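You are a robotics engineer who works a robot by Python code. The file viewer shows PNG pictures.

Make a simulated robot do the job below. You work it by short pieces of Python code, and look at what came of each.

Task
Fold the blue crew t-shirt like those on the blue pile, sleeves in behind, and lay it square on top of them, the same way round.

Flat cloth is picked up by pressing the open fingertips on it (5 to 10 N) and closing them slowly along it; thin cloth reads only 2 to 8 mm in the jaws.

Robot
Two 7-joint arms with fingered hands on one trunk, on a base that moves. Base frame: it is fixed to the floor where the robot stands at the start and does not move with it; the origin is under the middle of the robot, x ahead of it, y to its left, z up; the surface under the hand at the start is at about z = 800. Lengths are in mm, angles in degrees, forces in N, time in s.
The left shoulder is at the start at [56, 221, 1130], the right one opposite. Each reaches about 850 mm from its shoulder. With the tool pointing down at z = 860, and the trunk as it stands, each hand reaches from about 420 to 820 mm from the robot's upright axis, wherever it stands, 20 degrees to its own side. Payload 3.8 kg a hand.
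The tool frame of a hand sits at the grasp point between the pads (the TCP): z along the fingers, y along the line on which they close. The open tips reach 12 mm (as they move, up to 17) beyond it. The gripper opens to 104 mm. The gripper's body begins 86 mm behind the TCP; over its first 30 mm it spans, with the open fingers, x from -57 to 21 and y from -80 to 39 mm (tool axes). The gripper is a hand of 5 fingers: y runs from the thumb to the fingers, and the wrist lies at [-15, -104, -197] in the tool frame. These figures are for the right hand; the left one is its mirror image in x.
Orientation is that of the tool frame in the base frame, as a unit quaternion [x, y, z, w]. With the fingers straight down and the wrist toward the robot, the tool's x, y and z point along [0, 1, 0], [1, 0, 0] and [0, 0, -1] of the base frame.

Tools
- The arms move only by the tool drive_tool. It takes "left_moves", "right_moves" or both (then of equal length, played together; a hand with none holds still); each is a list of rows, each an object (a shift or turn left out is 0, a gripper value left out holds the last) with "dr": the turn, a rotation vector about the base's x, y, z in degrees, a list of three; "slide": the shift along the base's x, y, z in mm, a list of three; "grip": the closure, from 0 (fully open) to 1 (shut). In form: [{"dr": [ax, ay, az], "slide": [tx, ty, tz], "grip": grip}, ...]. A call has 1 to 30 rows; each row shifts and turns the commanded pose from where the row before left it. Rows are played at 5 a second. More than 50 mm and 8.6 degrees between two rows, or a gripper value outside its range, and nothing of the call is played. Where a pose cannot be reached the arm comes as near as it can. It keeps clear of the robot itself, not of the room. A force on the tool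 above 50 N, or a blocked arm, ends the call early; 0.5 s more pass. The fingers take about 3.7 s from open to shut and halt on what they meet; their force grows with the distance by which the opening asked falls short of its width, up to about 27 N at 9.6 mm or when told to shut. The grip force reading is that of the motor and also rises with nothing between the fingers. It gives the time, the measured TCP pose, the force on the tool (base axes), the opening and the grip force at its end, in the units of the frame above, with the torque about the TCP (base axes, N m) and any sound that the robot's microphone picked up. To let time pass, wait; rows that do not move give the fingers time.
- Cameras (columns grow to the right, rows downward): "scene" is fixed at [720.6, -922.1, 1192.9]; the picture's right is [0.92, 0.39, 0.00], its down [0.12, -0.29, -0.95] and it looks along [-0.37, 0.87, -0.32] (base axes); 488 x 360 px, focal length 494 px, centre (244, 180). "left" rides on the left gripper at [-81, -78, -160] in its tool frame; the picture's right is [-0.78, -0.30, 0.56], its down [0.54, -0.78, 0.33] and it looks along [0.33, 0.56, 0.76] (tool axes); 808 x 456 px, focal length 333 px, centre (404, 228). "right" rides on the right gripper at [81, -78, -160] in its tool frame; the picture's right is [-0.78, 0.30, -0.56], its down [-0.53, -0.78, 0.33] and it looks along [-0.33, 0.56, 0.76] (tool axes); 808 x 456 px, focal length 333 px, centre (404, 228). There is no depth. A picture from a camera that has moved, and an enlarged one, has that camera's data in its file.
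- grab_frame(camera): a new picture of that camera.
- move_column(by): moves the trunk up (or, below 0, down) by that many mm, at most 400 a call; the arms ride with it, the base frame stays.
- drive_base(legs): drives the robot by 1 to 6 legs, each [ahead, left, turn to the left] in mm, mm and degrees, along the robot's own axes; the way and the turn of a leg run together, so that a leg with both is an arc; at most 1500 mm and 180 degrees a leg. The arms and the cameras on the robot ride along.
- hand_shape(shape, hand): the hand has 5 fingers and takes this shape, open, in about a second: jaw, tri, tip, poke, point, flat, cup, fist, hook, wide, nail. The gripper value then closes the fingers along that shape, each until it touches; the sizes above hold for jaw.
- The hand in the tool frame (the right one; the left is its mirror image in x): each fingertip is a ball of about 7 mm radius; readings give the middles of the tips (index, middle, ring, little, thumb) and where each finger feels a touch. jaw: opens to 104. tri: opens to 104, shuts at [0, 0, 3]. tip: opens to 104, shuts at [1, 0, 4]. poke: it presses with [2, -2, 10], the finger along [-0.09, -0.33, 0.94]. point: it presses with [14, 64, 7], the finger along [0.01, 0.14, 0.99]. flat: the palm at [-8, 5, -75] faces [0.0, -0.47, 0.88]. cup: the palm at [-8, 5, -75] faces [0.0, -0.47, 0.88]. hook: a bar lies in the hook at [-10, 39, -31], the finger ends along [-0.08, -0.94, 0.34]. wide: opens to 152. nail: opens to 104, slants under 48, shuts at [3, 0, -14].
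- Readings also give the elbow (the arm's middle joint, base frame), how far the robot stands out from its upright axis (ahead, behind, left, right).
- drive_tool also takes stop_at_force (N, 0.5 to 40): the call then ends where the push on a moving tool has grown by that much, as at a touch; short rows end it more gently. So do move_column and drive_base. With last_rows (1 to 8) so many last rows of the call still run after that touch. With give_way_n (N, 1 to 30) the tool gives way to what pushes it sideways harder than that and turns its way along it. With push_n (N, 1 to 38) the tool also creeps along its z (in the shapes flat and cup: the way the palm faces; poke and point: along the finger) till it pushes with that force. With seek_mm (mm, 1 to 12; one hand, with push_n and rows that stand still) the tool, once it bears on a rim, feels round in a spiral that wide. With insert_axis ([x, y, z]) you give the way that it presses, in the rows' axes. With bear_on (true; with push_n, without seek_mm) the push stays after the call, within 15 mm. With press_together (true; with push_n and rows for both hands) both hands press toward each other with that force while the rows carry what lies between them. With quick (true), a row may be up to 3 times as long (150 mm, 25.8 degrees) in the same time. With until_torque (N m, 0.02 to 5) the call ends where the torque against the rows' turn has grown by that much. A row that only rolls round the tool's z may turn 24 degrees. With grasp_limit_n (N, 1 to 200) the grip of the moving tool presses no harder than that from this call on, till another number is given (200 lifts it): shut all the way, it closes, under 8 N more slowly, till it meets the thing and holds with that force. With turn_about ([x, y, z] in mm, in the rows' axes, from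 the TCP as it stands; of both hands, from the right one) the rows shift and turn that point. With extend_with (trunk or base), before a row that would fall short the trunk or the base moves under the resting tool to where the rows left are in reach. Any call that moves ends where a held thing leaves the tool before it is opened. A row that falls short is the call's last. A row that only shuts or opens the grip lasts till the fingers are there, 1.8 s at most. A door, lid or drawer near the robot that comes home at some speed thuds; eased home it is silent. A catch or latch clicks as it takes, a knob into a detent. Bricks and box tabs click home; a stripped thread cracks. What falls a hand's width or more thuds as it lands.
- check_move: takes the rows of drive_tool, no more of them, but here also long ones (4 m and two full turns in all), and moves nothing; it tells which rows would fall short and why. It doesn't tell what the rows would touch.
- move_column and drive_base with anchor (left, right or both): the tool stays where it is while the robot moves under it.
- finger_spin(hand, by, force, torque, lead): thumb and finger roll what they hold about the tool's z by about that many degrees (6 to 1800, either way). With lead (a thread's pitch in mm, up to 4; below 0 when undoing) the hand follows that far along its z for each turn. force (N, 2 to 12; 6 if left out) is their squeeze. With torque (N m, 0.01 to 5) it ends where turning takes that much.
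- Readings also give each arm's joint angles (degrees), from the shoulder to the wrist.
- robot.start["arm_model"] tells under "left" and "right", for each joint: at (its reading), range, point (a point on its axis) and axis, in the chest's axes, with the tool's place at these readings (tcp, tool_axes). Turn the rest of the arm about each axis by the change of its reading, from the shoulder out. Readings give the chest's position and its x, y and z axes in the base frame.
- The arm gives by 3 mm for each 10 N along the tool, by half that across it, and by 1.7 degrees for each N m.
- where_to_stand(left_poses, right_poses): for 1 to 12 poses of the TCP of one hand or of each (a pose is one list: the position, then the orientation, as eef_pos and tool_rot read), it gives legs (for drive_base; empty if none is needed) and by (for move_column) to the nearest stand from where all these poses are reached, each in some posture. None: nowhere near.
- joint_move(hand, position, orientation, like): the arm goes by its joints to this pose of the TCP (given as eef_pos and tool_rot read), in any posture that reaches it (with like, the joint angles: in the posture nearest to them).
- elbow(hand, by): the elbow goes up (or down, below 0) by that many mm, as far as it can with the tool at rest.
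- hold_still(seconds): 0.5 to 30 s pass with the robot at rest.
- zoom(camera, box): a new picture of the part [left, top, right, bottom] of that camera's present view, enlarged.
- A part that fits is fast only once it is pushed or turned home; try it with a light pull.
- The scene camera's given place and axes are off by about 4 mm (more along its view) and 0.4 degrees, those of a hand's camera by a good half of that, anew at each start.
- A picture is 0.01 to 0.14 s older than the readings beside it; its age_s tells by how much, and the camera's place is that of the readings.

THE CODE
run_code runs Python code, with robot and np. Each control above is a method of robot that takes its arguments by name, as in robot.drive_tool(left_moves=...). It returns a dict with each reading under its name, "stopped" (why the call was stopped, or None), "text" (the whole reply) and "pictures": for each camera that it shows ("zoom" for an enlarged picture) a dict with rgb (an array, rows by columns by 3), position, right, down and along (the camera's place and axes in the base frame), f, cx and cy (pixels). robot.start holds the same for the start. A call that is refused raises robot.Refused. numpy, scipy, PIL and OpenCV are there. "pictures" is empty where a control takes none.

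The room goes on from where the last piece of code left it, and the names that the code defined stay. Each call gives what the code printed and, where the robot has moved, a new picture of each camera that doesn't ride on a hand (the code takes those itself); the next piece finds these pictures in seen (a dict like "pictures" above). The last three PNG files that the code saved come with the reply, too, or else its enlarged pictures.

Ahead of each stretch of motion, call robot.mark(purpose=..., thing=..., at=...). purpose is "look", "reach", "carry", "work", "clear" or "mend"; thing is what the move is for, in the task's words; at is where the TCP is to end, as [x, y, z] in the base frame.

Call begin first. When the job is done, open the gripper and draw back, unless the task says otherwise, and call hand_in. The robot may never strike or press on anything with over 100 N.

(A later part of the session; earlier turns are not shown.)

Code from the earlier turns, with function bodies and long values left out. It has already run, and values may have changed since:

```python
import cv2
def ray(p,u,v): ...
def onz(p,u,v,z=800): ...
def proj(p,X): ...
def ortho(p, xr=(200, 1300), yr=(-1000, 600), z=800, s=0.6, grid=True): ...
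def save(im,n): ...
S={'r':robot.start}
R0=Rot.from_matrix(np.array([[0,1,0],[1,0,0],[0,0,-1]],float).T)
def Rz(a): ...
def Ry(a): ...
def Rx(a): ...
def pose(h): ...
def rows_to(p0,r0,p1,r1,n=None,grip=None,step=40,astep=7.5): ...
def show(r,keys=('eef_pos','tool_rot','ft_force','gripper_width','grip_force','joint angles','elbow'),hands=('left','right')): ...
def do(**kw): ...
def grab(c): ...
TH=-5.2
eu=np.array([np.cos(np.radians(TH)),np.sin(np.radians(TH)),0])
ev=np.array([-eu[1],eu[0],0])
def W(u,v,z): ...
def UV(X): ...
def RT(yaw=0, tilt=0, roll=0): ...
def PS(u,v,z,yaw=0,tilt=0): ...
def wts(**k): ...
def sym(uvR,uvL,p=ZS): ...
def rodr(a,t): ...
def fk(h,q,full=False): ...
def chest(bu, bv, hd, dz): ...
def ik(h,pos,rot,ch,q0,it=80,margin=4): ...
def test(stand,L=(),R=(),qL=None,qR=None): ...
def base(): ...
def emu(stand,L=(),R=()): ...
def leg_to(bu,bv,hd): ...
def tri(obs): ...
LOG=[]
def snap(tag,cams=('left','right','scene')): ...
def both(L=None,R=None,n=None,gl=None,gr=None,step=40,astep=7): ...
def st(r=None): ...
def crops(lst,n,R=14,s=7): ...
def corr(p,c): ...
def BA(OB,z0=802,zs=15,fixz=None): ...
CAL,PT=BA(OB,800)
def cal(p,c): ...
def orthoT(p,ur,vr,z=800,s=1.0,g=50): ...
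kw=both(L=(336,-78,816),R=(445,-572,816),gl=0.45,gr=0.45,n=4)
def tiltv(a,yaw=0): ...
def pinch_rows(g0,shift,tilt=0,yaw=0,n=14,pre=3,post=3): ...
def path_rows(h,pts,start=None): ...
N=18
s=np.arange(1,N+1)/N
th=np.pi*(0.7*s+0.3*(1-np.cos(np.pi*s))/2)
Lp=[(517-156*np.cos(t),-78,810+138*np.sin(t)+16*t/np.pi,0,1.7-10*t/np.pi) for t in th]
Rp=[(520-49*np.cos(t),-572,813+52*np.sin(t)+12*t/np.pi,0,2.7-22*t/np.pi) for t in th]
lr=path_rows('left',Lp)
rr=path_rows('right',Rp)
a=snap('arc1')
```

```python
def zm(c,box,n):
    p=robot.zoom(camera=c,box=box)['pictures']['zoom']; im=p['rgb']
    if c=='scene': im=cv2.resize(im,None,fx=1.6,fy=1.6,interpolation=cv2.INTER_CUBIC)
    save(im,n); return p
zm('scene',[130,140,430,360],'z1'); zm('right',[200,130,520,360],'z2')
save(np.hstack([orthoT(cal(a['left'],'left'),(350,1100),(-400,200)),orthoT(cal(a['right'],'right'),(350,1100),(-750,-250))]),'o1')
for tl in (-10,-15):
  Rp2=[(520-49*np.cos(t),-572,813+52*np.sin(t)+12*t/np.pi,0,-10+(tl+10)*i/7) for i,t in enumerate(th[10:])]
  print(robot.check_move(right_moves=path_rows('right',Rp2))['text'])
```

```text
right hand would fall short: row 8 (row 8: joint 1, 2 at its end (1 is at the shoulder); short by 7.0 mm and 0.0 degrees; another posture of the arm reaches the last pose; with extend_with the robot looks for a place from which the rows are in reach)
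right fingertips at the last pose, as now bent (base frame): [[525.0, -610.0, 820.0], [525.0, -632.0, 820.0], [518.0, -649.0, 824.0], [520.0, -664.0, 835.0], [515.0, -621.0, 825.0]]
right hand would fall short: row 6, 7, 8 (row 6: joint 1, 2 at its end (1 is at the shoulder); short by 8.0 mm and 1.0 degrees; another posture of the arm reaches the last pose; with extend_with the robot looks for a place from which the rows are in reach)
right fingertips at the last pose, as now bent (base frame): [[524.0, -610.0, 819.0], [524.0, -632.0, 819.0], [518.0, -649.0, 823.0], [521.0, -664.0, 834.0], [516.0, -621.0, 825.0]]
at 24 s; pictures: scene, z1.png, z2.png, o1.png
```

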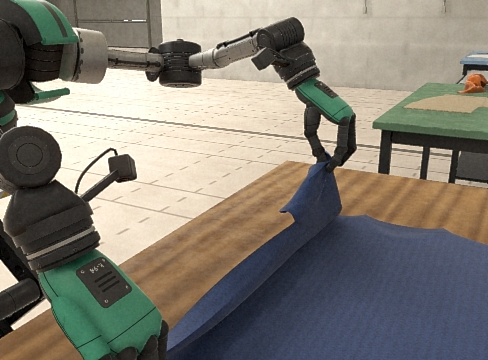

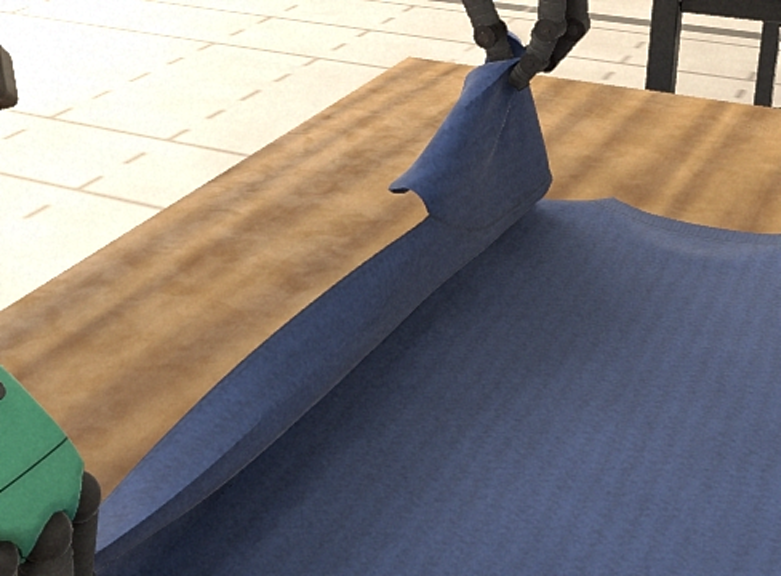

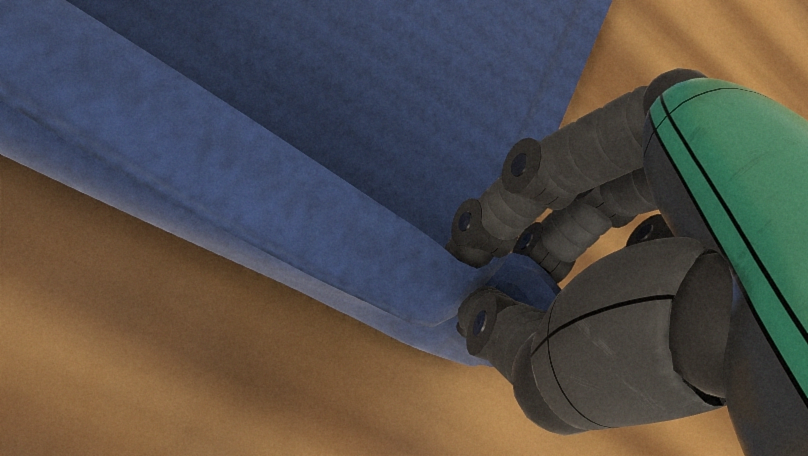

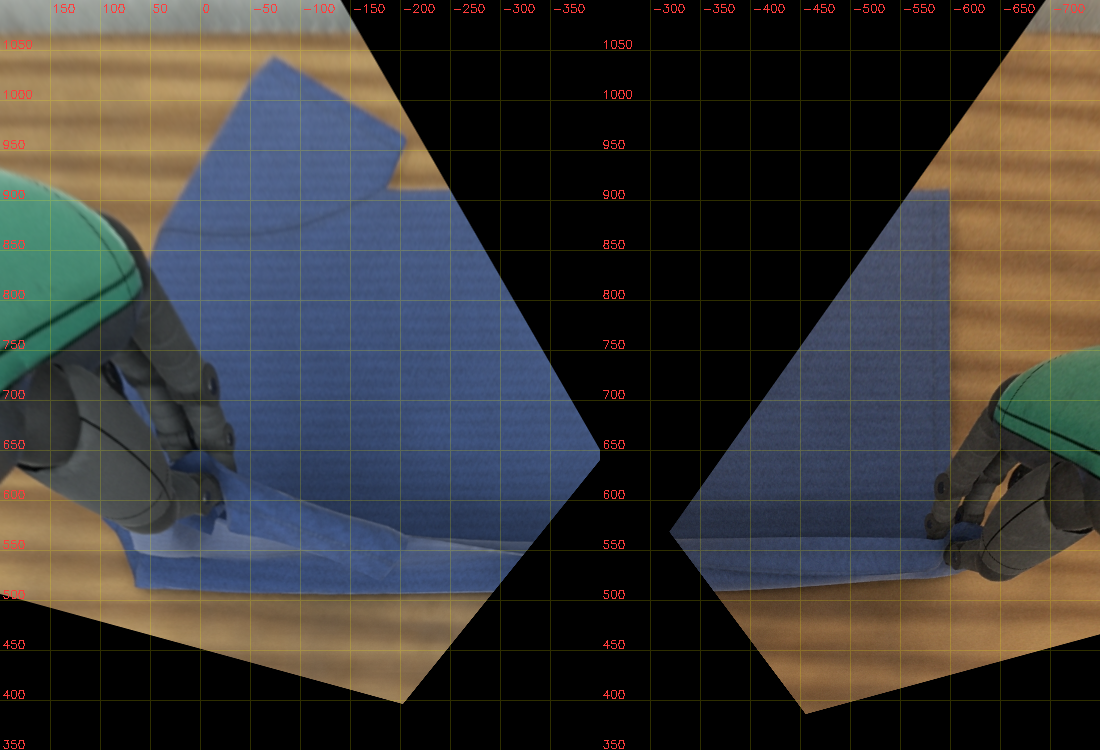

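```python
r=robot.elbow(hand='right',by=-100); S['r']=r; st(); print(r['right_elbow'])
Rp2=[(520-53*np.cos(t),-572,813+52*np.sin(t)+14*t/np.pi,0,-11-14*i/7) for i,t in enumerate(th[10:])]
lr=path_rows('left',Lp[10:]); rr=path_rows('right',Rp2)
c=robot.check_move(left_moves=lr,right_moves=rr); print(c['text'])
if 'every row' in c['text']:
    do(left_moves=lr,right_moves=rr); st()
    a=snap('arc2'); save(a['left']['rgb'],'left'); save(a['right']['rgb'],'right'); zm('scene',[130,140,430,360],'z1')
```

```text
t 27.8 stopped: None base [ -49.4 -402.6] -0.6 chest z 1135.9
  left [548.6, -78.1] 950.8 yaw/tilt/roll [-0.2, -4.3, 0.0] F [-0.1, -0.3, 0.0] w 6.8 gf 26.8 q [78, 63, -59, 94, 66, -74, 29]
  right [530.5, -572.6] 866.5 yaw/tilt/roll [-0.4, -9.8, -0.2] F [-0.3, 0.7, -0.1] w 4.9 gf 27.2 q [-64, 139, 60, 96, 76, -55, 61]
[160.1, -817.9, 1183.1]
right hand would fall short: row 4, 5, 6, 7, 8 (row 4: joint 1, 2 at its end (1 is at the shoulder); short by 5.0 mm and 1.0 degrees; another posture of the arm reaches the last pose; with extend_with the robot looks for a place from which the rows are in reach)
left fingertips at the last pose, as now bent (base frame): [[676.0, -147.0, 821.0], [674.0, -128.0, 822.0], [672.0, -111.0, 826.0], [677.0, -98.0, 837.0], [663.0, -140.0, 828.0]]
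right fingertips at the last pose, as now bent (base frame): [[526.0, -610.0, 820.0], [526.0, -632.0, 820.0], [520.0, -650.0, 825.0], [526.0, -664.0, 835.0], [519.0, -621.0, 828.0]]
at 28 s; pictures: scene
```

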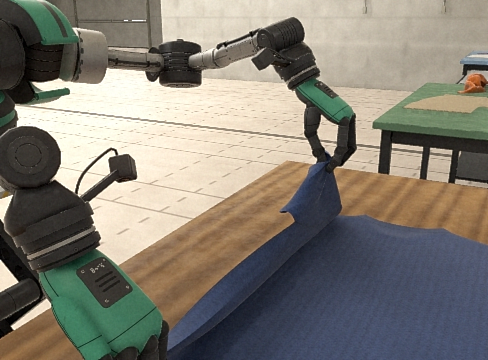

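```python
def cur(h):
    p,r=pose(h); e=(Rz(-TH)*r*R0.inv()).as_euler('ZYX',degrees=True); return (*UV(p),p[2],e[0],-e[1],e[2])
Lp2=[(517-156*np.cos(t),-78,810+138*np.sin(t)+16*t/np.pi,0,-6-16*i/7) for i,t in enumerate(th[10:])]
for bu in (10,40,70):
    emu((bu,-402.6,-0.6,0),L=[cur('left')]+Lp2,R=[cur('right')]+Rp2)
```

```text
(10, -402.6, -0.6, 0) every row is in reach
left fingertips at the last pose, as now bent (base frame): [[615.0, -141.0, 818.0], [613.0, -123.0, 820.0], [612.0, -106.0, 825.0], [620.0, -93.0, 835.0], [604.0, -134.0, 828.0]]
right fingertips at the last pose, as now bent (base frame): [[467.0, -604.0, 820.0], [467.0, -627.0, 820.0], [461.0, -644.0, 825.0], [467.0, -659.0, 835.0], [459.0, -616.0, 828.0]]
(40, -402.6, -0.6, 0) every row is in reach
left fingertips at the last pose, as now bent (base frame): [[585.0, -138.0, 818.0], [583.0, -120.0, 820.0], [582.0, -103.0, 825.0], [591.0, -90.0, 835.0], [574.0, -132.0, 828.0]]
right fingertips at the last pose, as now bent (base frame): [[437.0, -602.0, 820.0], [437.0, -624.0, 820.0], [431.0, -641.0, 825.0], [437.0, -656.0, 835.0], [430.0, -613.0, 828.0]]
(70, -402.6, -0.6, 0) every row is in reach
left fingertips at the last pose, as now bent (base frame): [[555.0, -136.0, 818.0], [553.0, -118.0, 820.0], [552.0, -100.0, 825.0], [561.0, -87.0, 835.0], [544.0, -129.0, 828.0]]
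right fingertips at the last pose, as now bent (base frame): [[407.0, -599.0, 820.0], [407.0, -621.0, 820.0], [401.0, -639.0, 825.0], [407.0, -653.0, 835.0], [400.0, -610.0, 828.0]]
at 31 s; pictures: scene
```

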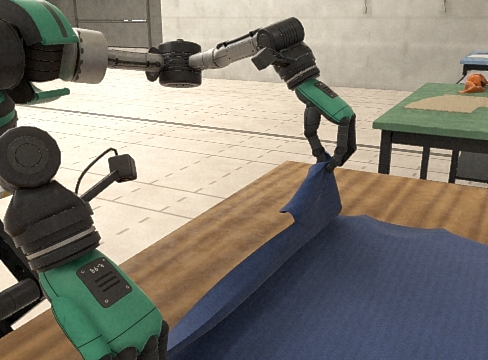

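```python
r=robot.drive_base(legs=[[110,0,0]],anchor='both'); S['r']=r; st()
lr=path_rows('left',Lp2); rr=path_rows('right',Rp2)
c=robot.check_move(left_moves=lr,right_moves=rr); print(c['text'])
if 'every row' in c['text'] and not r['stopped']:
    do(left_moves=lr,right_moves=rr); st()
    a=snap('arc2'); save(a['left']['rgb'],'left'); save(a['right']['rgb'],'right'); zm('scene',[130,140,430,360],'z1')
```

```text
t 35.8 stopped: None base [  62.4 -404.7] -0.3 chest z 1136.2
  left [547.9, -76.5] 951.3 yaw/tilt/roll [0.0, -4.5, 0.4] F [0.1, 0.0, 0.0] w 6.8 gf 26.9 q [72, 84, -57, 120, 71, -70, 38]
  right [529.7, -570.9] 866.7 yaw/tilt/roll [-0.3, -9.9, -0.3] F [-0.1, 0.7, -0.1] w 4.9 gf 27.1 q [-58, 126, 56, 122, 65, -61, 76]
every row is in reach
left fingertips at the last pose, as now bent (base frame): [[673.0, -147.0, 818.0], [672.0, -128.0, 820.0], [671.0, -111.0, 824.0], [679.0, -98.0, 834.0], [663.0, -140.0, 827.0]]
right fingertips at the last pose, as now bent (base frame): [[526.0, -610.0, 821.0], [526.0, -632.0, 820.0], [520.0, -649.0, 825.0], [526.0, -664.0, 835.0], [519.0, -621.0, 828.0]]
t 37.9 stopped: None base [  62.3 -404.7] -0.3 chest z 1135.7
  left [672.7, -78.0] 826.0 yaw/tilt/roll [-0.1, -22.2, 0.1] F [-0.5, 0.1, 0.0] w 6.5 gf 27.2 q [75, 46, -63, 66, 67, -77, 17]
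  right [572.7, -571.7] 826.9 yaw/tilt/roll [-0.1, -24.9, -0.1] F [-0.7, 0.9, 0.2] w 4.9 gf 27.2 q [-62, 141, 52, 97, 92, -56, 55]
at 39 s; pictures: scene, left.png, right.png, z1.png
```

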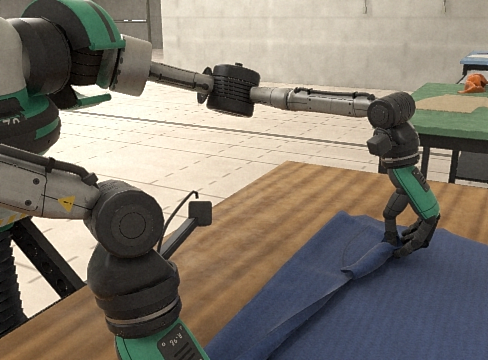

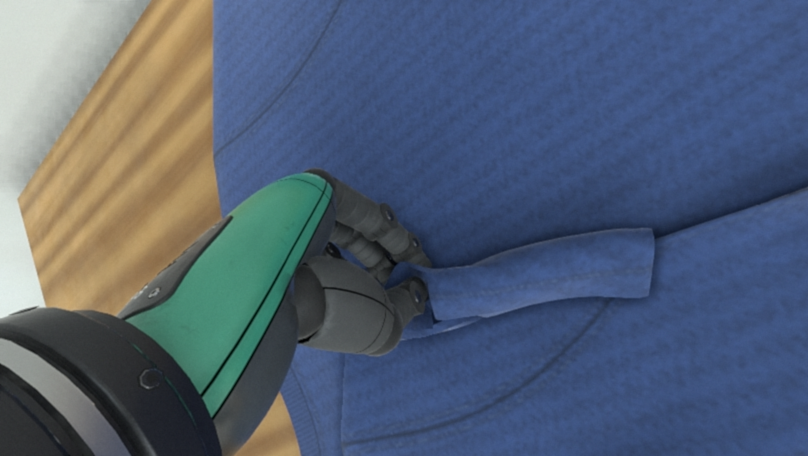

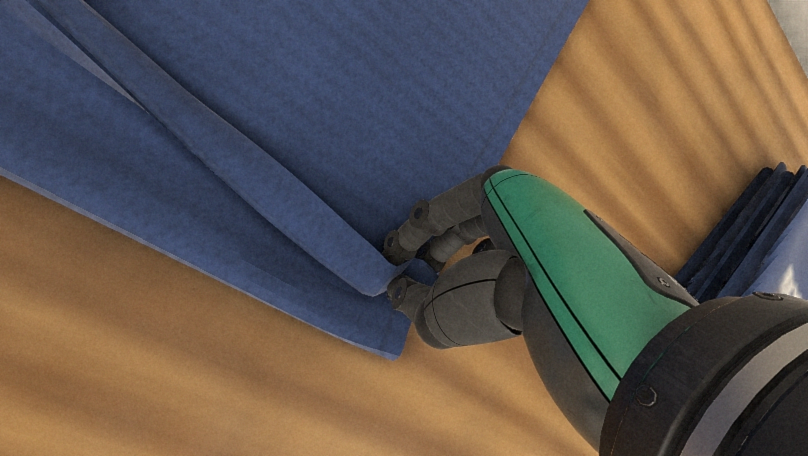

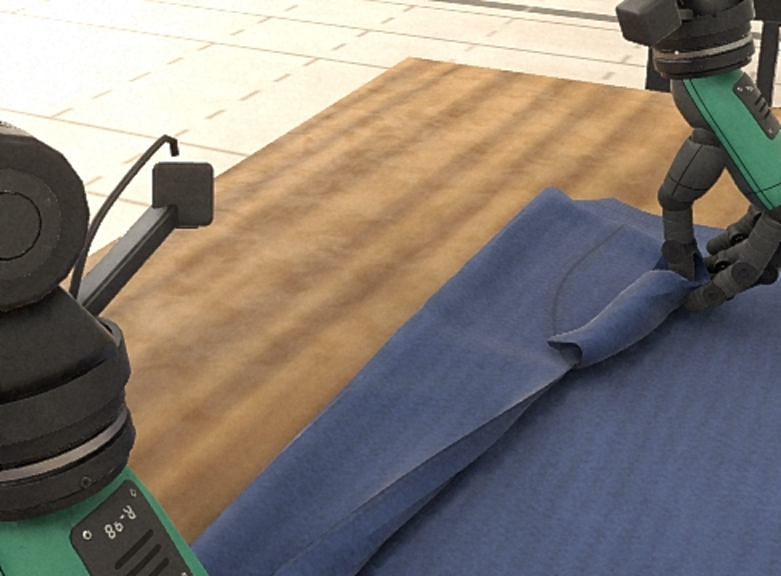

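```python
save(np.hstack([orthoT(cal(a['scene'],'scene'),(400,950),(-450,200),z=810),orthoT(cal(a['right'],'right'),(400,950),(-750,-250),z=810)]),'o1')
for z in (806,812,818):
    print(z,'scene',[UV(onz(cal(a['scene'],'scene'),*uv,z)).tolist() for uv in [(342,211),(285,262),(205,348)]],'right',[UV(onz(cal(a['right'],'right'),*uv,z)).tolist() for uv in [(0,177),(200,275),(397,358)]])
```

```text
806 scene [[541.1, 78.2], [524.6, -179.8], [525.5, -427.5]] right [[523.3, -393.3], [523.8, -479.6], [532.0, -603.3]]
812 scene [[545.2, 63.7], [528.9, -190.3], [529.8, -434.1]] right [[524.6, -396.3], [525.1, -480.0], [533.0, -599.8]]
818 scene [[549.3, 49.2], [533.2, -200.7], [534.1, -440.7]] right [[525.9, -399.2], [526.4, -480.3], [534.0, -596.4]]
at 39 s; pictures: o1.png
```

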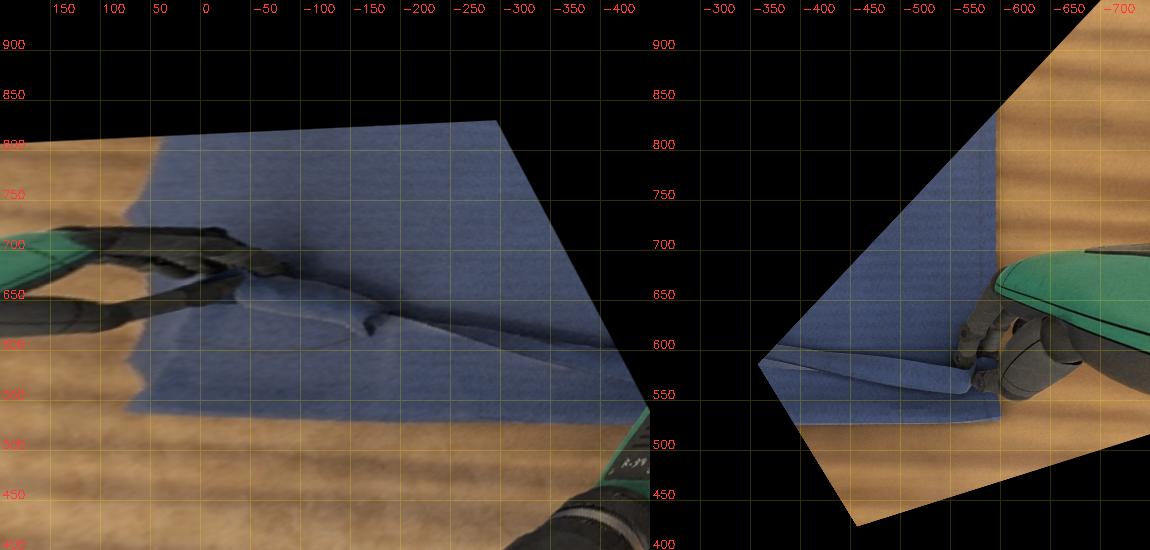

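```python
def wid(g): return 103.7-99*g
def thumb_path(u0,u1,v,z0,z1,t0,t1,g0,g1,n,yaw=0,y0=None):
    pts=[]
    for i in range(1,n+1):
        s=i/n; g=g0+(g1-g0)*s; t=t0+(t1-t0)*s; y=-(7+wid(g)/2) if y0 is None else y0+(-(7+wid(g1)/2)-y0)*s
        off=(Rz(-TH)*RT(yaw,t)).apply([0,y,3])
        pts.append({'p':(u0+(u1-u0)*s-off[0],v-off[1],z0+(z1-z0)*s-off[2],yaw,t),'g':g})
    return pts
robot.mark(purpose='clear',thing='near side of the blue t-shirt',at=W(715,-78,830).tolist())
Lq=thumb_path(672,684,-78,825,826,-22,4,0.95,0.45,9,y0=-1)
Rq=thumb_path(571,583,-572,826,826,-25,4,0.95,0.45,9,y0=-2)
lr=path_rows('left',Lq); rr=path_rows('right',Rq)
c=robot.check_move(left_moves=lr,right_moves=rr); print(c['text'])
do(left_moves=lr,right_moves=rr); st()
a=snap('rel1'); save(a['left']['rgb'],'left'); save(a['right']['rgb'],'right'); zm('scene',[170,140,470,360],'z1')
```

```text
every row is in reach
left fingertips at the last pose, as now bent (base frame): [[722.0, -151.0, 829.0], [721.0, -133.0, 830.0], [718.0, -116.0, 832.0], [722.0, -102.0, 845.0], [710.0, -144.0, 833.0]]
right fingertips at the last pose, as now bent (base frame): [[575.0, -615.0, 830.0], [575.0, -637.0, 830.0], [567.0, -654.0, 832.0], [567.0, -668.0, 844.0], [564.0, -626.0, 832.0]]
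t 40.9 stopped: None base [  62.3 -404.7] -0.3 chest z 1136.2
  left [719.5, -78.4] 831.9 yaw/tilt/roll [-0.1, 4.5, 0.1] F [-0.1, -0.2, 0.1] w 55.1 gf 0.0 q [67, 55, -62, 82, 53, -50, 30]
  right [619.0, -572.6] 832.1 yaw/tilt/roll [0.2, 3.8, 0.1] F [0.0, 0.1, 0.0] w 55.4 gf 0.0 q [-61, 136, 48, 110, 45, -47, 90]
at 41 s; pictures: scene, left.png, right.png, z1.png
```

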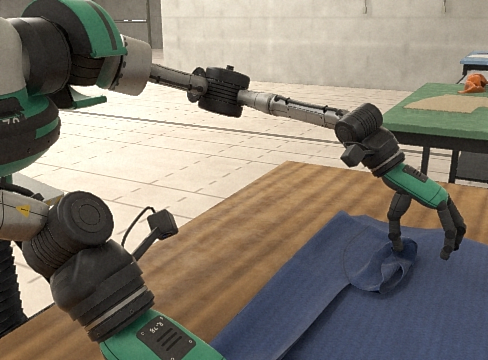

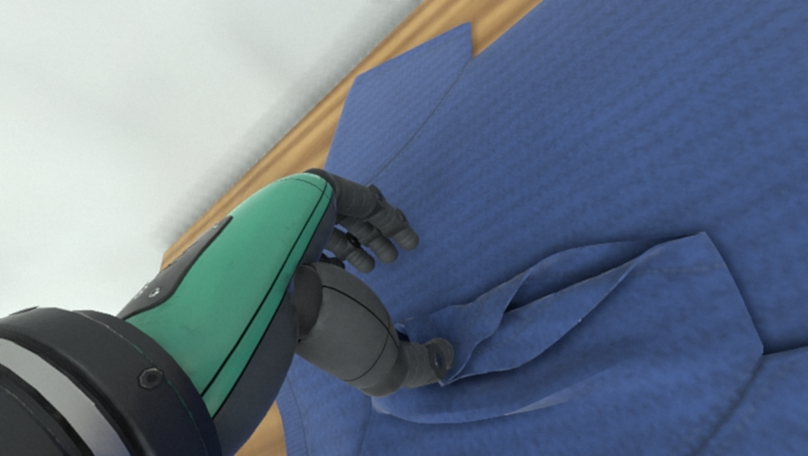

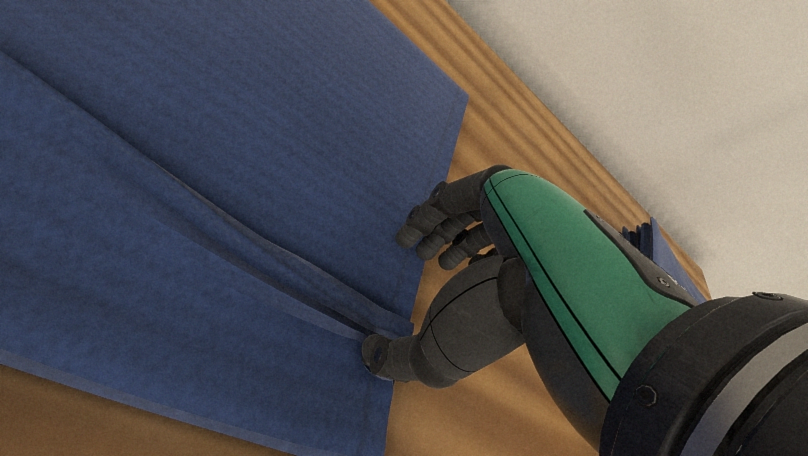

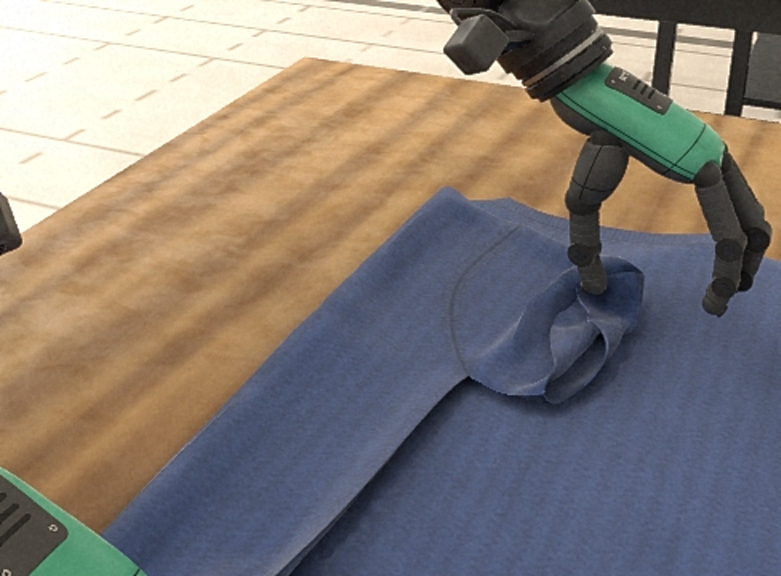

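```python
robot.mark(purpose='work',thing='smooth out the near flap of the blue t-shirt',at=W(815,-75,850).tolist())
Lq=[(719.5+du,-78+du*0.05,z,0,5) for du,z in [(10,830),(22,829),(34,828),(46,827),(58,827),(70,827),(82,829),(92,836),(98,852),(100,875)]]
Rq=[(619+du,-574,z,0,5) for du,z in [(7,830),(15,828),(23,826),(31,825),(39,825),(47,825),(55,827),(64,835),(70,852),(72,875)]]
lr=path_rows('left',Lq); rr=path_rows('right',Rq)
c=robot.check_move(left_moves=lr,right_moves=rr); print(c['text'])
do(left_moves=lr,right_moves=rr); st()
a=snap('rel2'); save(a['left']['rgb'],'left'); save(a['right']['rgb'],'right'); zm('scene',[170,140,470,360],'z1')
```

```text
every row is in reach
left fingertips at the last pose, as now bent (base frame): [[844.0, -156.0, 874.0], [846.0, -139.0, 874.0], [848.0, -122.0, 878.0], [850.0, -107.0, 890.0], [774.0, -144.0, 869.0]]
right fingertips at the last pose, as now bent (base frame): [[672.0, -631.0, 874.0], [671.0, -648.0, 874.0], [669.0, -665.0, 878.0], [670.0, -680.0, 890.0], [600.0, -630.0, 868.0]]
t 43.4 stopped: None base [  62.2 -404.7] -0.3 chest z 1136.2
  left [819.7, -72.9] 875.2 yaw/tilt/roll [0.0, 4.8, -0.2] F [-0.3, -0.4, 0.0] w 55.4 gf 0.0 q [81, 33, -60, 43, 60, -51, 8]
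  right [691.0, -573.5] 874.2 yaw/tilt/roll [0.1, 5.2, 0.1] F [-0.2, -0.1, 0.0] w 56.7 gf 0.1 q [-59, 143, 49, 96, 59, -42, 78]
at 43 s; pictures: scene, left.png, right.png, z1.png
```

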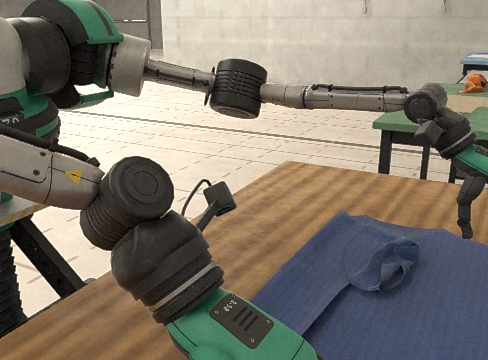

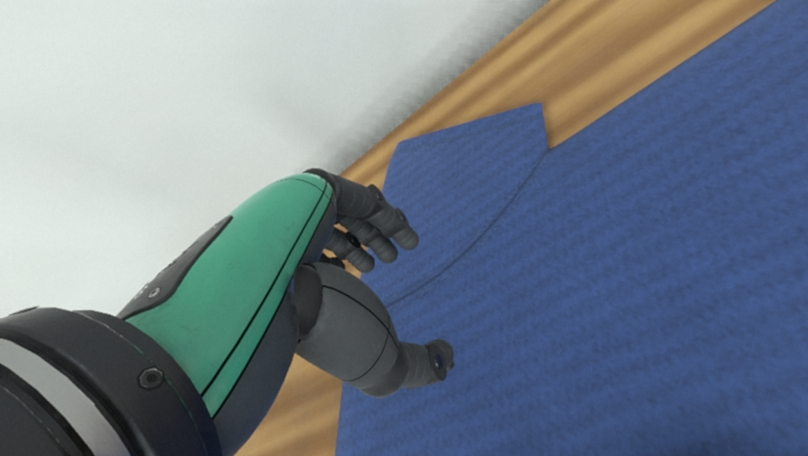

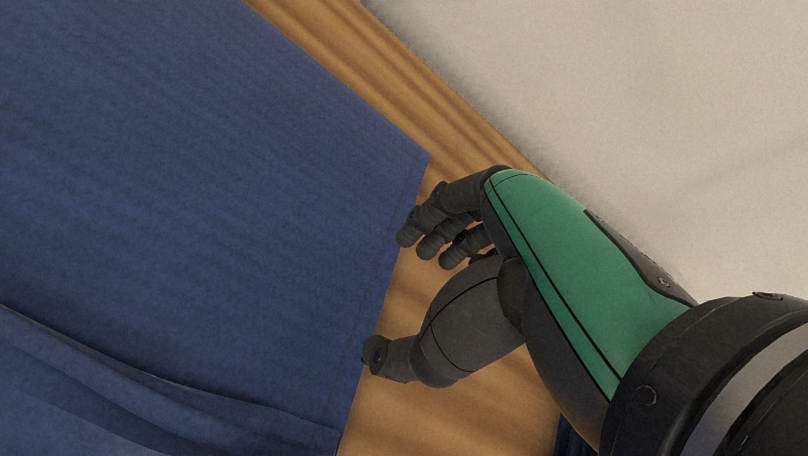

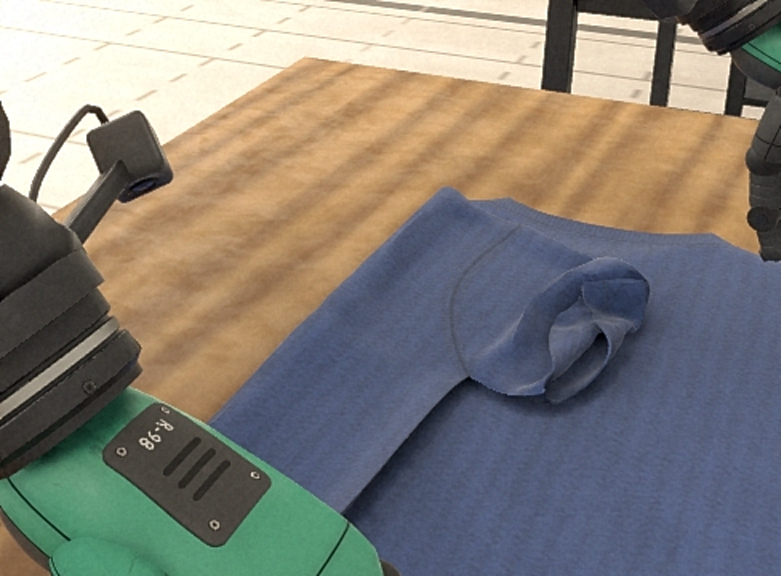

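```python
ZA=zm('scene',[335,220,445,302],'z1'); ZB=zm('right',[0,256,380,456],'z2')
save(np.hstack([orthoT(cal(a['scene'],'scene'),(480,900),(-350,150),z=812,s=1.4),orthoT(cal(a['right'],'right'),(480,900),(-700,-350),z=808,s=1.4)]),'o1')
```

```text
at 43 s; pictures: z1.png, z2.png, o1.png
```

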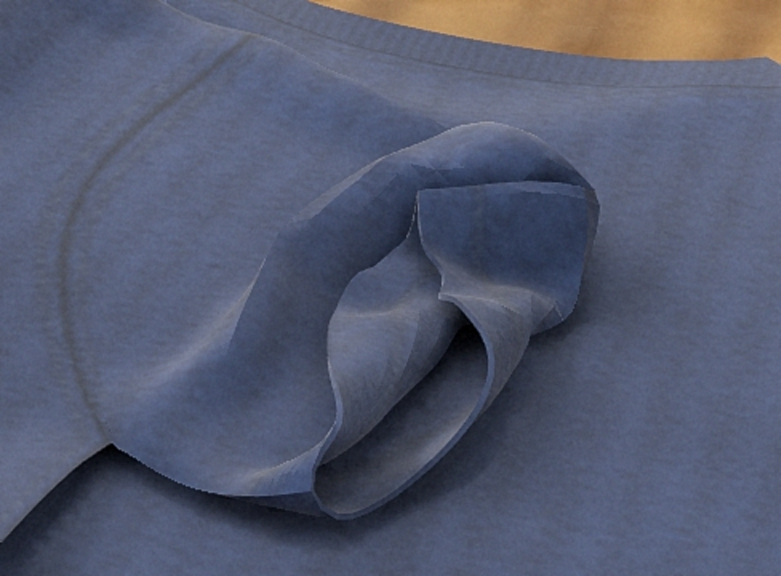

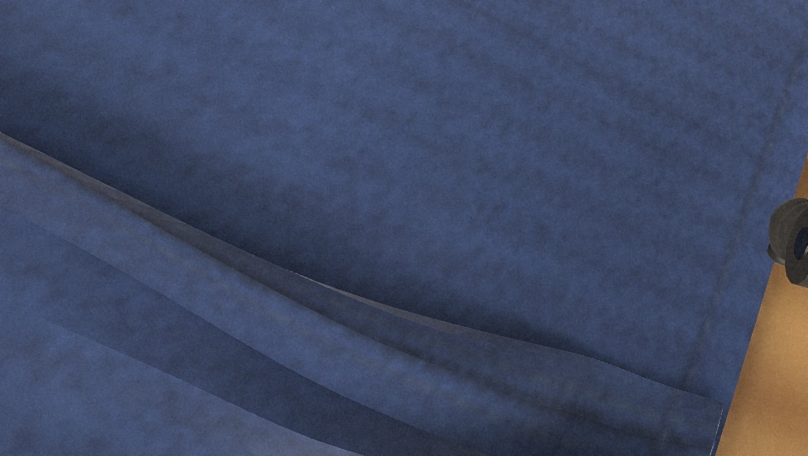

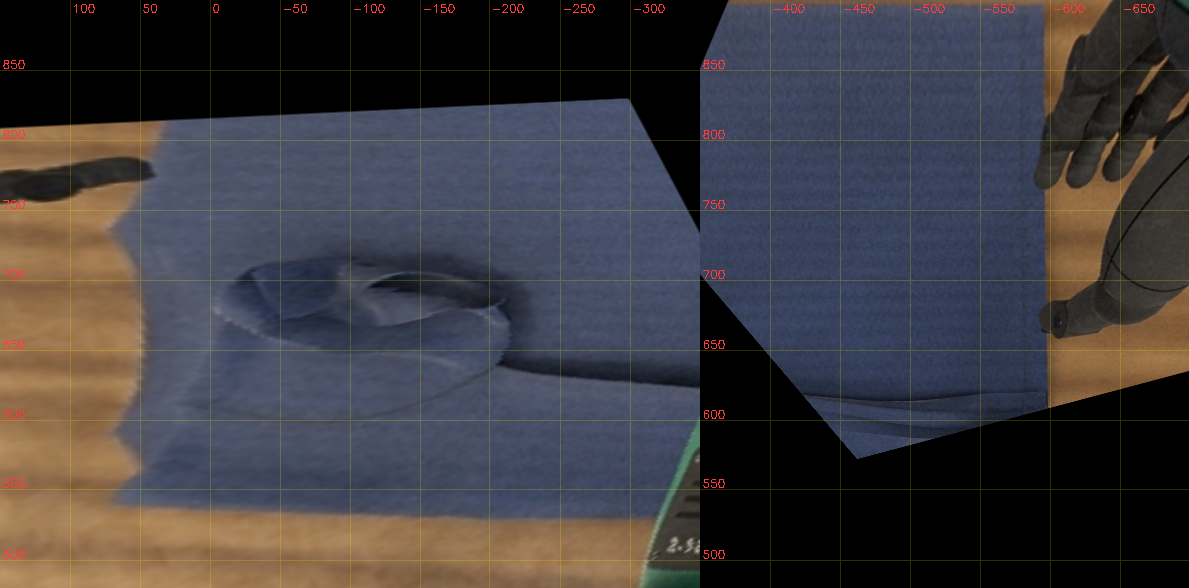

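```python
rel1=[d for d in LOG if d['tag']=='rel1'][0]
pl=cal(rel1['left'],'left'); ps=cal(ZA,'scene')
def T2(a,b): 
    X,e=tri([(pl,a),(ps,(b[0]/1.6,b[1]/1.6))]); return UV(X).tolist(),X[2],e
print('armpit',T2((763,352),(112,445)))
print('low corner',T2((705,233),(318,500)))
print('tip',T2((443,385),(418,190)))
print('cuff bend',T2((505,312),(480,335)))
print('rim end',T2((372,398),(480,122)))
print('rim mid',T2((500,415),(275,240)))
save(orthoT(pl,(580,850),(-260,60),z=818,s=2.5),'o1')
save(cv2.resize(rel1['left']['rgb'][200:456,340:808],None,fx=2.2,fy=2.2,interpolation=cv2.INTER_CUBIC),'z1')
```

```text
armpit ([637.9, -195.3], np.float64(806.2), [[0.6, 0.4], [0.4, 0.2]])
low corner ([683.5, -208.6], np.float64(812.8), [[-1.7, -1.1], [-2.4, 0.3]])
tip ([672.9, -71.2], np.float64(819.9), [[-3.2, -3.5], [-6.1, 1.8]])
cuff bend ([696.5, -114.8], np.float64(808.0), [[-3.9, -3.5], [-7.6, 2.3]])
rim end ([680.5, -25.8], np.float64(821.2), [[-0.3, -0.2], [-0.6, 0.4]])
rim mid ([648.5, -93.1], np.float64(811.6), [[2.2, 2.7], [3.6, -0.3]])
at 43 s; pictures: o1.png, z1.png
```

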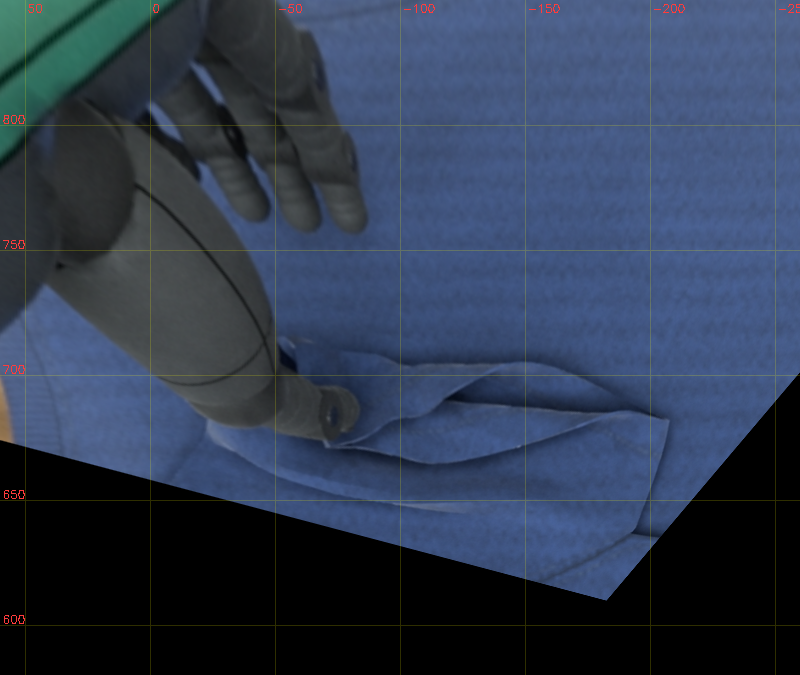

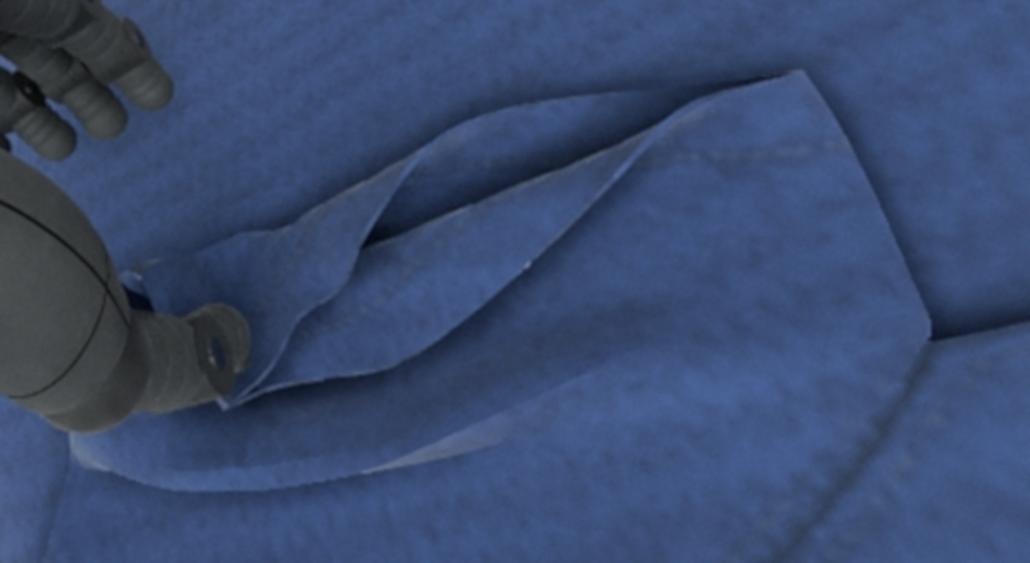

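```python
robot.mark(purpose='mend',thing='bunched near sleeve and hem edge of the blue t-shirt',at=W(669,-85,816).tolist())
Lq=[{'p':p,'g':0.85} for p in [(785,-75,880,0,5),(745,-78,880,0,5),(705,-81,875,0,5),(668,-83,865,0,5),(640,-85,850,0,4),(629,-85,835,0,4),(627,-85,822,0,4)]]
Rq=[{'p':p,'g':0.85} for p in [(665,-570,875,0,5),(640,-566,873,0,5),(612,-562,868,0,5),(587,-558,860,0,5),(570,-555,848,0,4),(564,-555,836,0,4),(563,-555,825,0,4)]]
lr=path_rows('left',Lq); rr=path_rows('right',Rq)
print(robot.check_move(left_moves=lr,right_moves=rr)['text'])
do(left_moves=lr,right_moves=rr); st()
a=snap('sp0')
def spread_rows(g0,g1,dt,n=16,pre=5,yaw=0,sign=1):
    sh=(wid(g1)-wid(g0))/2*sign
    return [{'slide':[0,0,0]}]*pre+[{'slide':Rz(TH+yaw).apply([sh/n,0,0]).tolist(),'dr':(np.array(tiltv(dt,yaw))/n).tolist(),'grip':g0+(g1-g0)*(i+1)/n} for i in range(n)]
do(left_moves=spread_rows(0.85,0,-2.5),right_moves=spread_rows(0.85,0,-2),push_n=4); st(); print(S['r']['left_ft_torque'],S['r']['right_ft_torque'])
a=snap('sp1'); save(a['left']['rgb'],'left'); save(a['right']['rgb'],'right'); zm('scene',[250,170,488,345],'z1')
```

```text
every row is in reach
left fingertips at the last pose, as now bent (base frame): [[651.0, -151.0, 820.0], [653.0, -134.0, 820.0], [655.0, -117.0, 824.0], [658.0, -102.0, 836.0], [580.0, -138.0, 816.0]]
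right fingertips at the last pose, as now bent (base frame): [[546.0, -601.0, 824.0], [545.0, -618.0, 824.0], [544.0, -635.0, 828.0], [544.0, -650.0, 840.0], [474.0, -600.0, 820.0]]
t 45.2 stopped: None base [  62.3 -404.7] -0.3 chest z 1136.2
  left [627.6, -84.8] 821.3 yaw/tilt/roll [0.2, 4.0, -0.2] F [-0.1, -0.2, 0.1] w 15.6 gf 0.0 q [58, 70, -62, 105, 47, -50, 45]
  right [563.2, -554.3] 825.4 yaw/tilt/roll [0.1, 4.1, -0.1] F [-0.1, 0.2, 0.3] w 14.3 gf 0.1 q [-57, 136, 43, 122, 38, -53, 102]
t 49.9 stopped: None base [  62.2 -404.7] -0.3 chest z 1136.2
  left [669.6, -84.4] 810.4 yaw/tilt/roll [0.1, 1.5, -0.1] F [-0.6, -0.1, 1.3] w 101.9 gf 0.0 q [62, 61, -62, 92, 51, -52, 36]
  right [605.0, -555.1] 815.0 yaw/tilt/roll [-0.2, 1.9, -0.1] F [-0.5, 0.5, 1.0] w 93.6 gf 0.0 q [-60, 141, 44, 111, 46, -47, 96]
[0.03, -0.02, 0.02] [-0.03, 0.03, -0.04]
at 51 s; pictures: scene, left.png, right.png, z1.png
```

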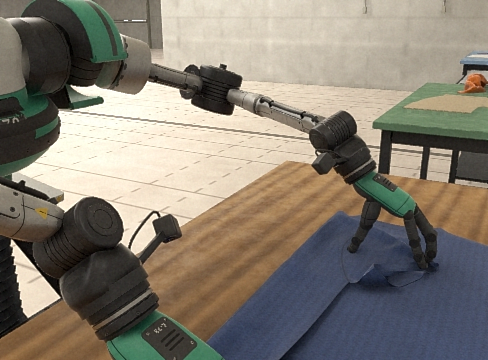

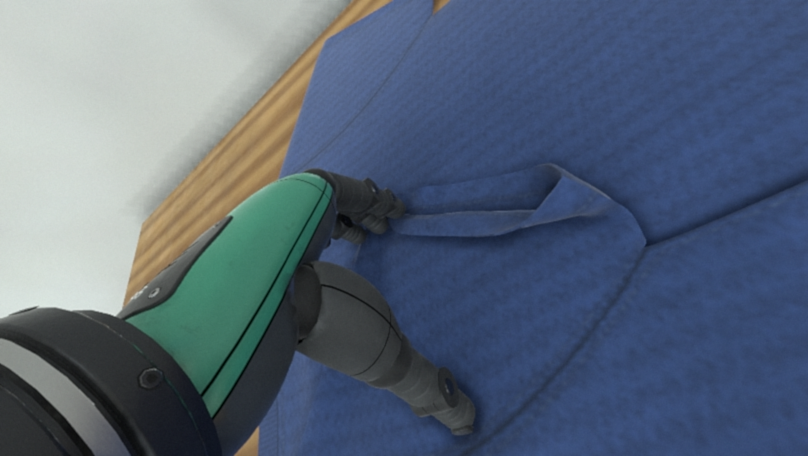

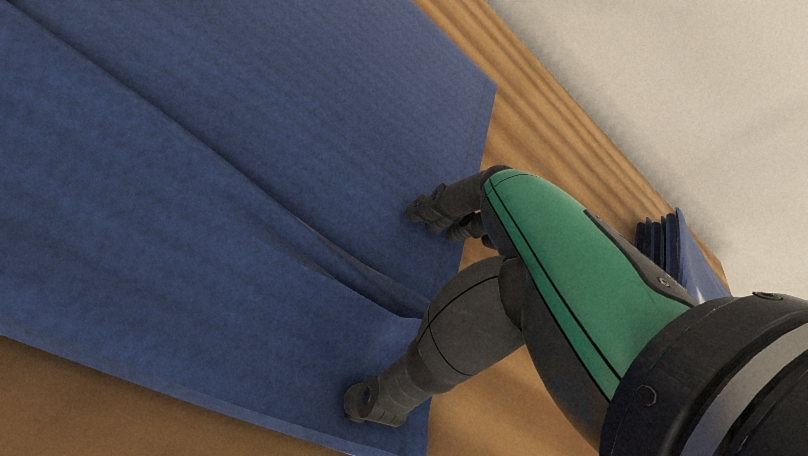

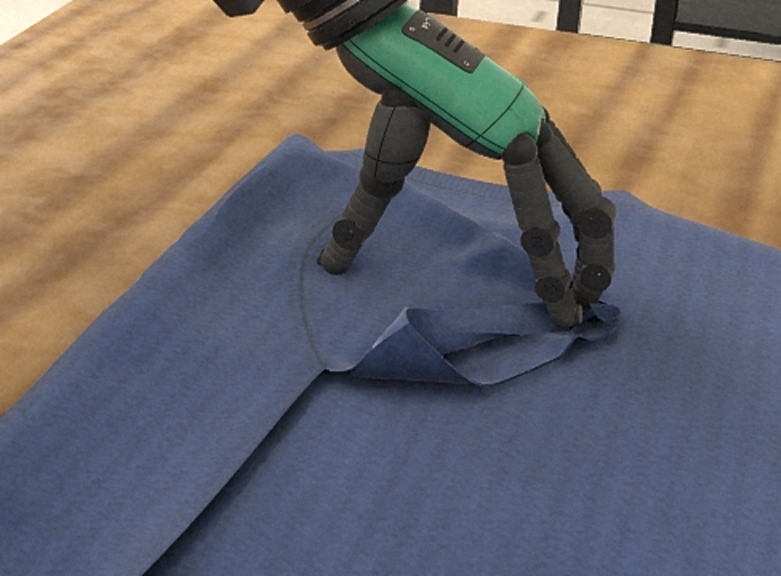

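```python
Lq=[(672,-84.5,813,0,-1.5),(680,-86,813.5,0,-2.5),(690,-88,813.5,0,-2.5),(700,-90,813.5,0,-2.5),(710,-92,813.5,0,-2.5),(720,-94,814,0,-2.5),(728,-96,818,0,-2.5),(733,-98,835,0,-2),(735,-100,862,0,-1),(735,-100,890,0,0)]
Rq=[(605,-555,z,0,2) for z in (819,826,835,845,855,865,875,882,888,890)]
lr=path_rows('left',Lq); rr=path_rows('right',Rq)
do(left_moves=lr,right_moves=rr); st()
a=snap('sp2'); save(a['left']['rgb'],'left'); save(a['right']['rgb'],'right'); ZA=zm('scene',[250,170,488,345],'z1')
```

```text
t 55.3 stopped: None base [  62.3 -404.7] -0.3 chest z 1136.2
  left [734.6, -100.5] 889.6 yaw/tilt/roll [0.1, -0.2, 0.2] F [0.2, -0.1, 0.2] w 98.0 gf 0.1 q [74, 48, -59, 77, 56, -64, 26]
  right [605.7, -554.4] 889.2 yaw/tilt/roll [0.3, 2.1, -0.1] F [-0.1, 0.2, 0.0] w 102.4 gf 0.0 q [-49, 138, 45, 114, 58, -49, 87]
at 55 s; pictures: scene, left.png, right.png, z1.png
```

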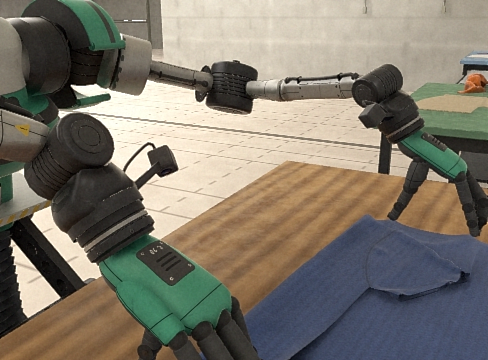

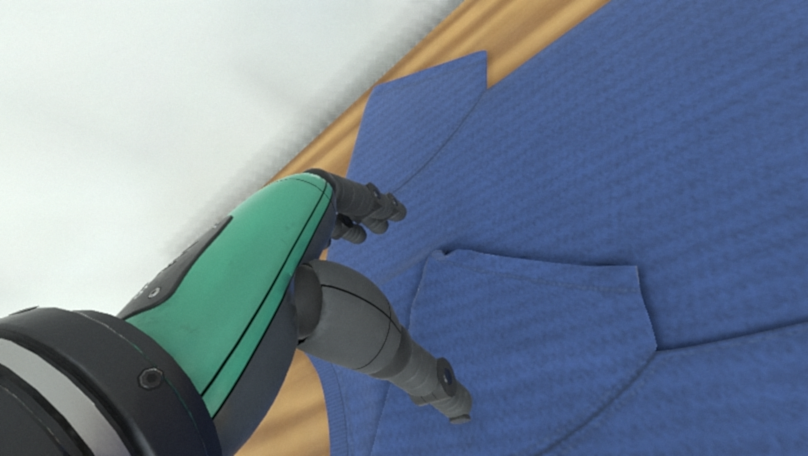

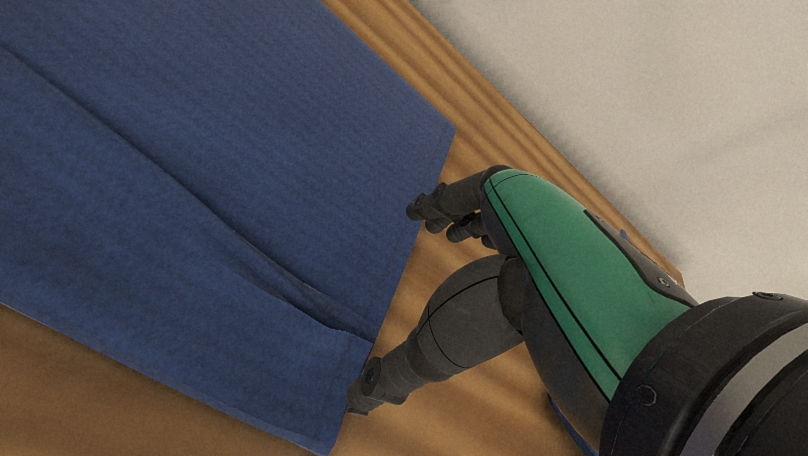

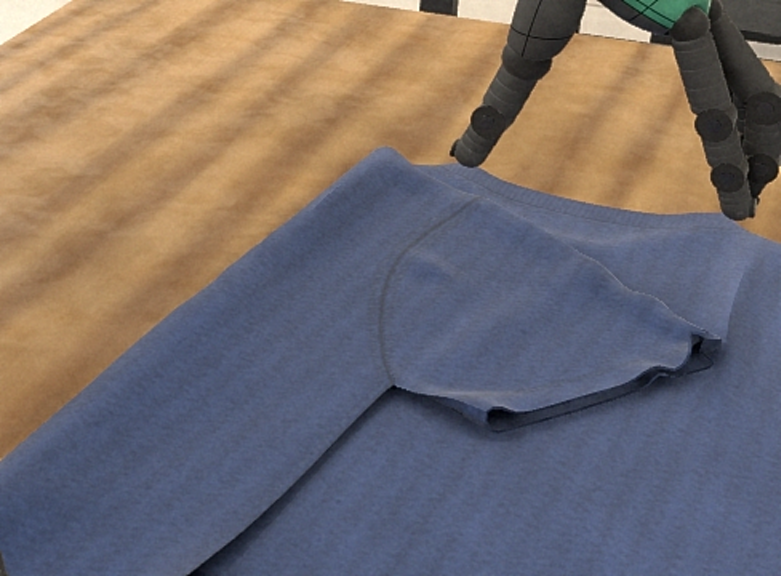

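```python
save(np.hstack([orthoT(cal(a['scene'],'scene'),(450,1100),(-450,200),z=805),orthoT(cal(a['left'],'left'),(450,1100),(-400,200),z=803)]),'o1')
save(orthoT(cal(a['right'],'right'),(450,1000),(-700,-300),z=803,s=1.4),'o2')
ps=cal(ZA,'scene')
print([UV(onz(ps,x/1.6,y/1.6,812)).tolist() for x,y in [(385,147),(300,218),(150,335),(2,458)]])
print([UV(onz(ps,x/1.6,y/1.6,802)).tolist() for x,y in [(474,166),(727,215)]])
zm('right',[130,160,430,456],'z2')
```

```text
[[594.6, 70.5], [579.3, -52.1], [555.6, -211.3], [540.4, -335.4]]
[[644.5, 90.3], [785.9, 86.1]]
at 55 s; pictures: o1.png, o2.png, z2.png
```

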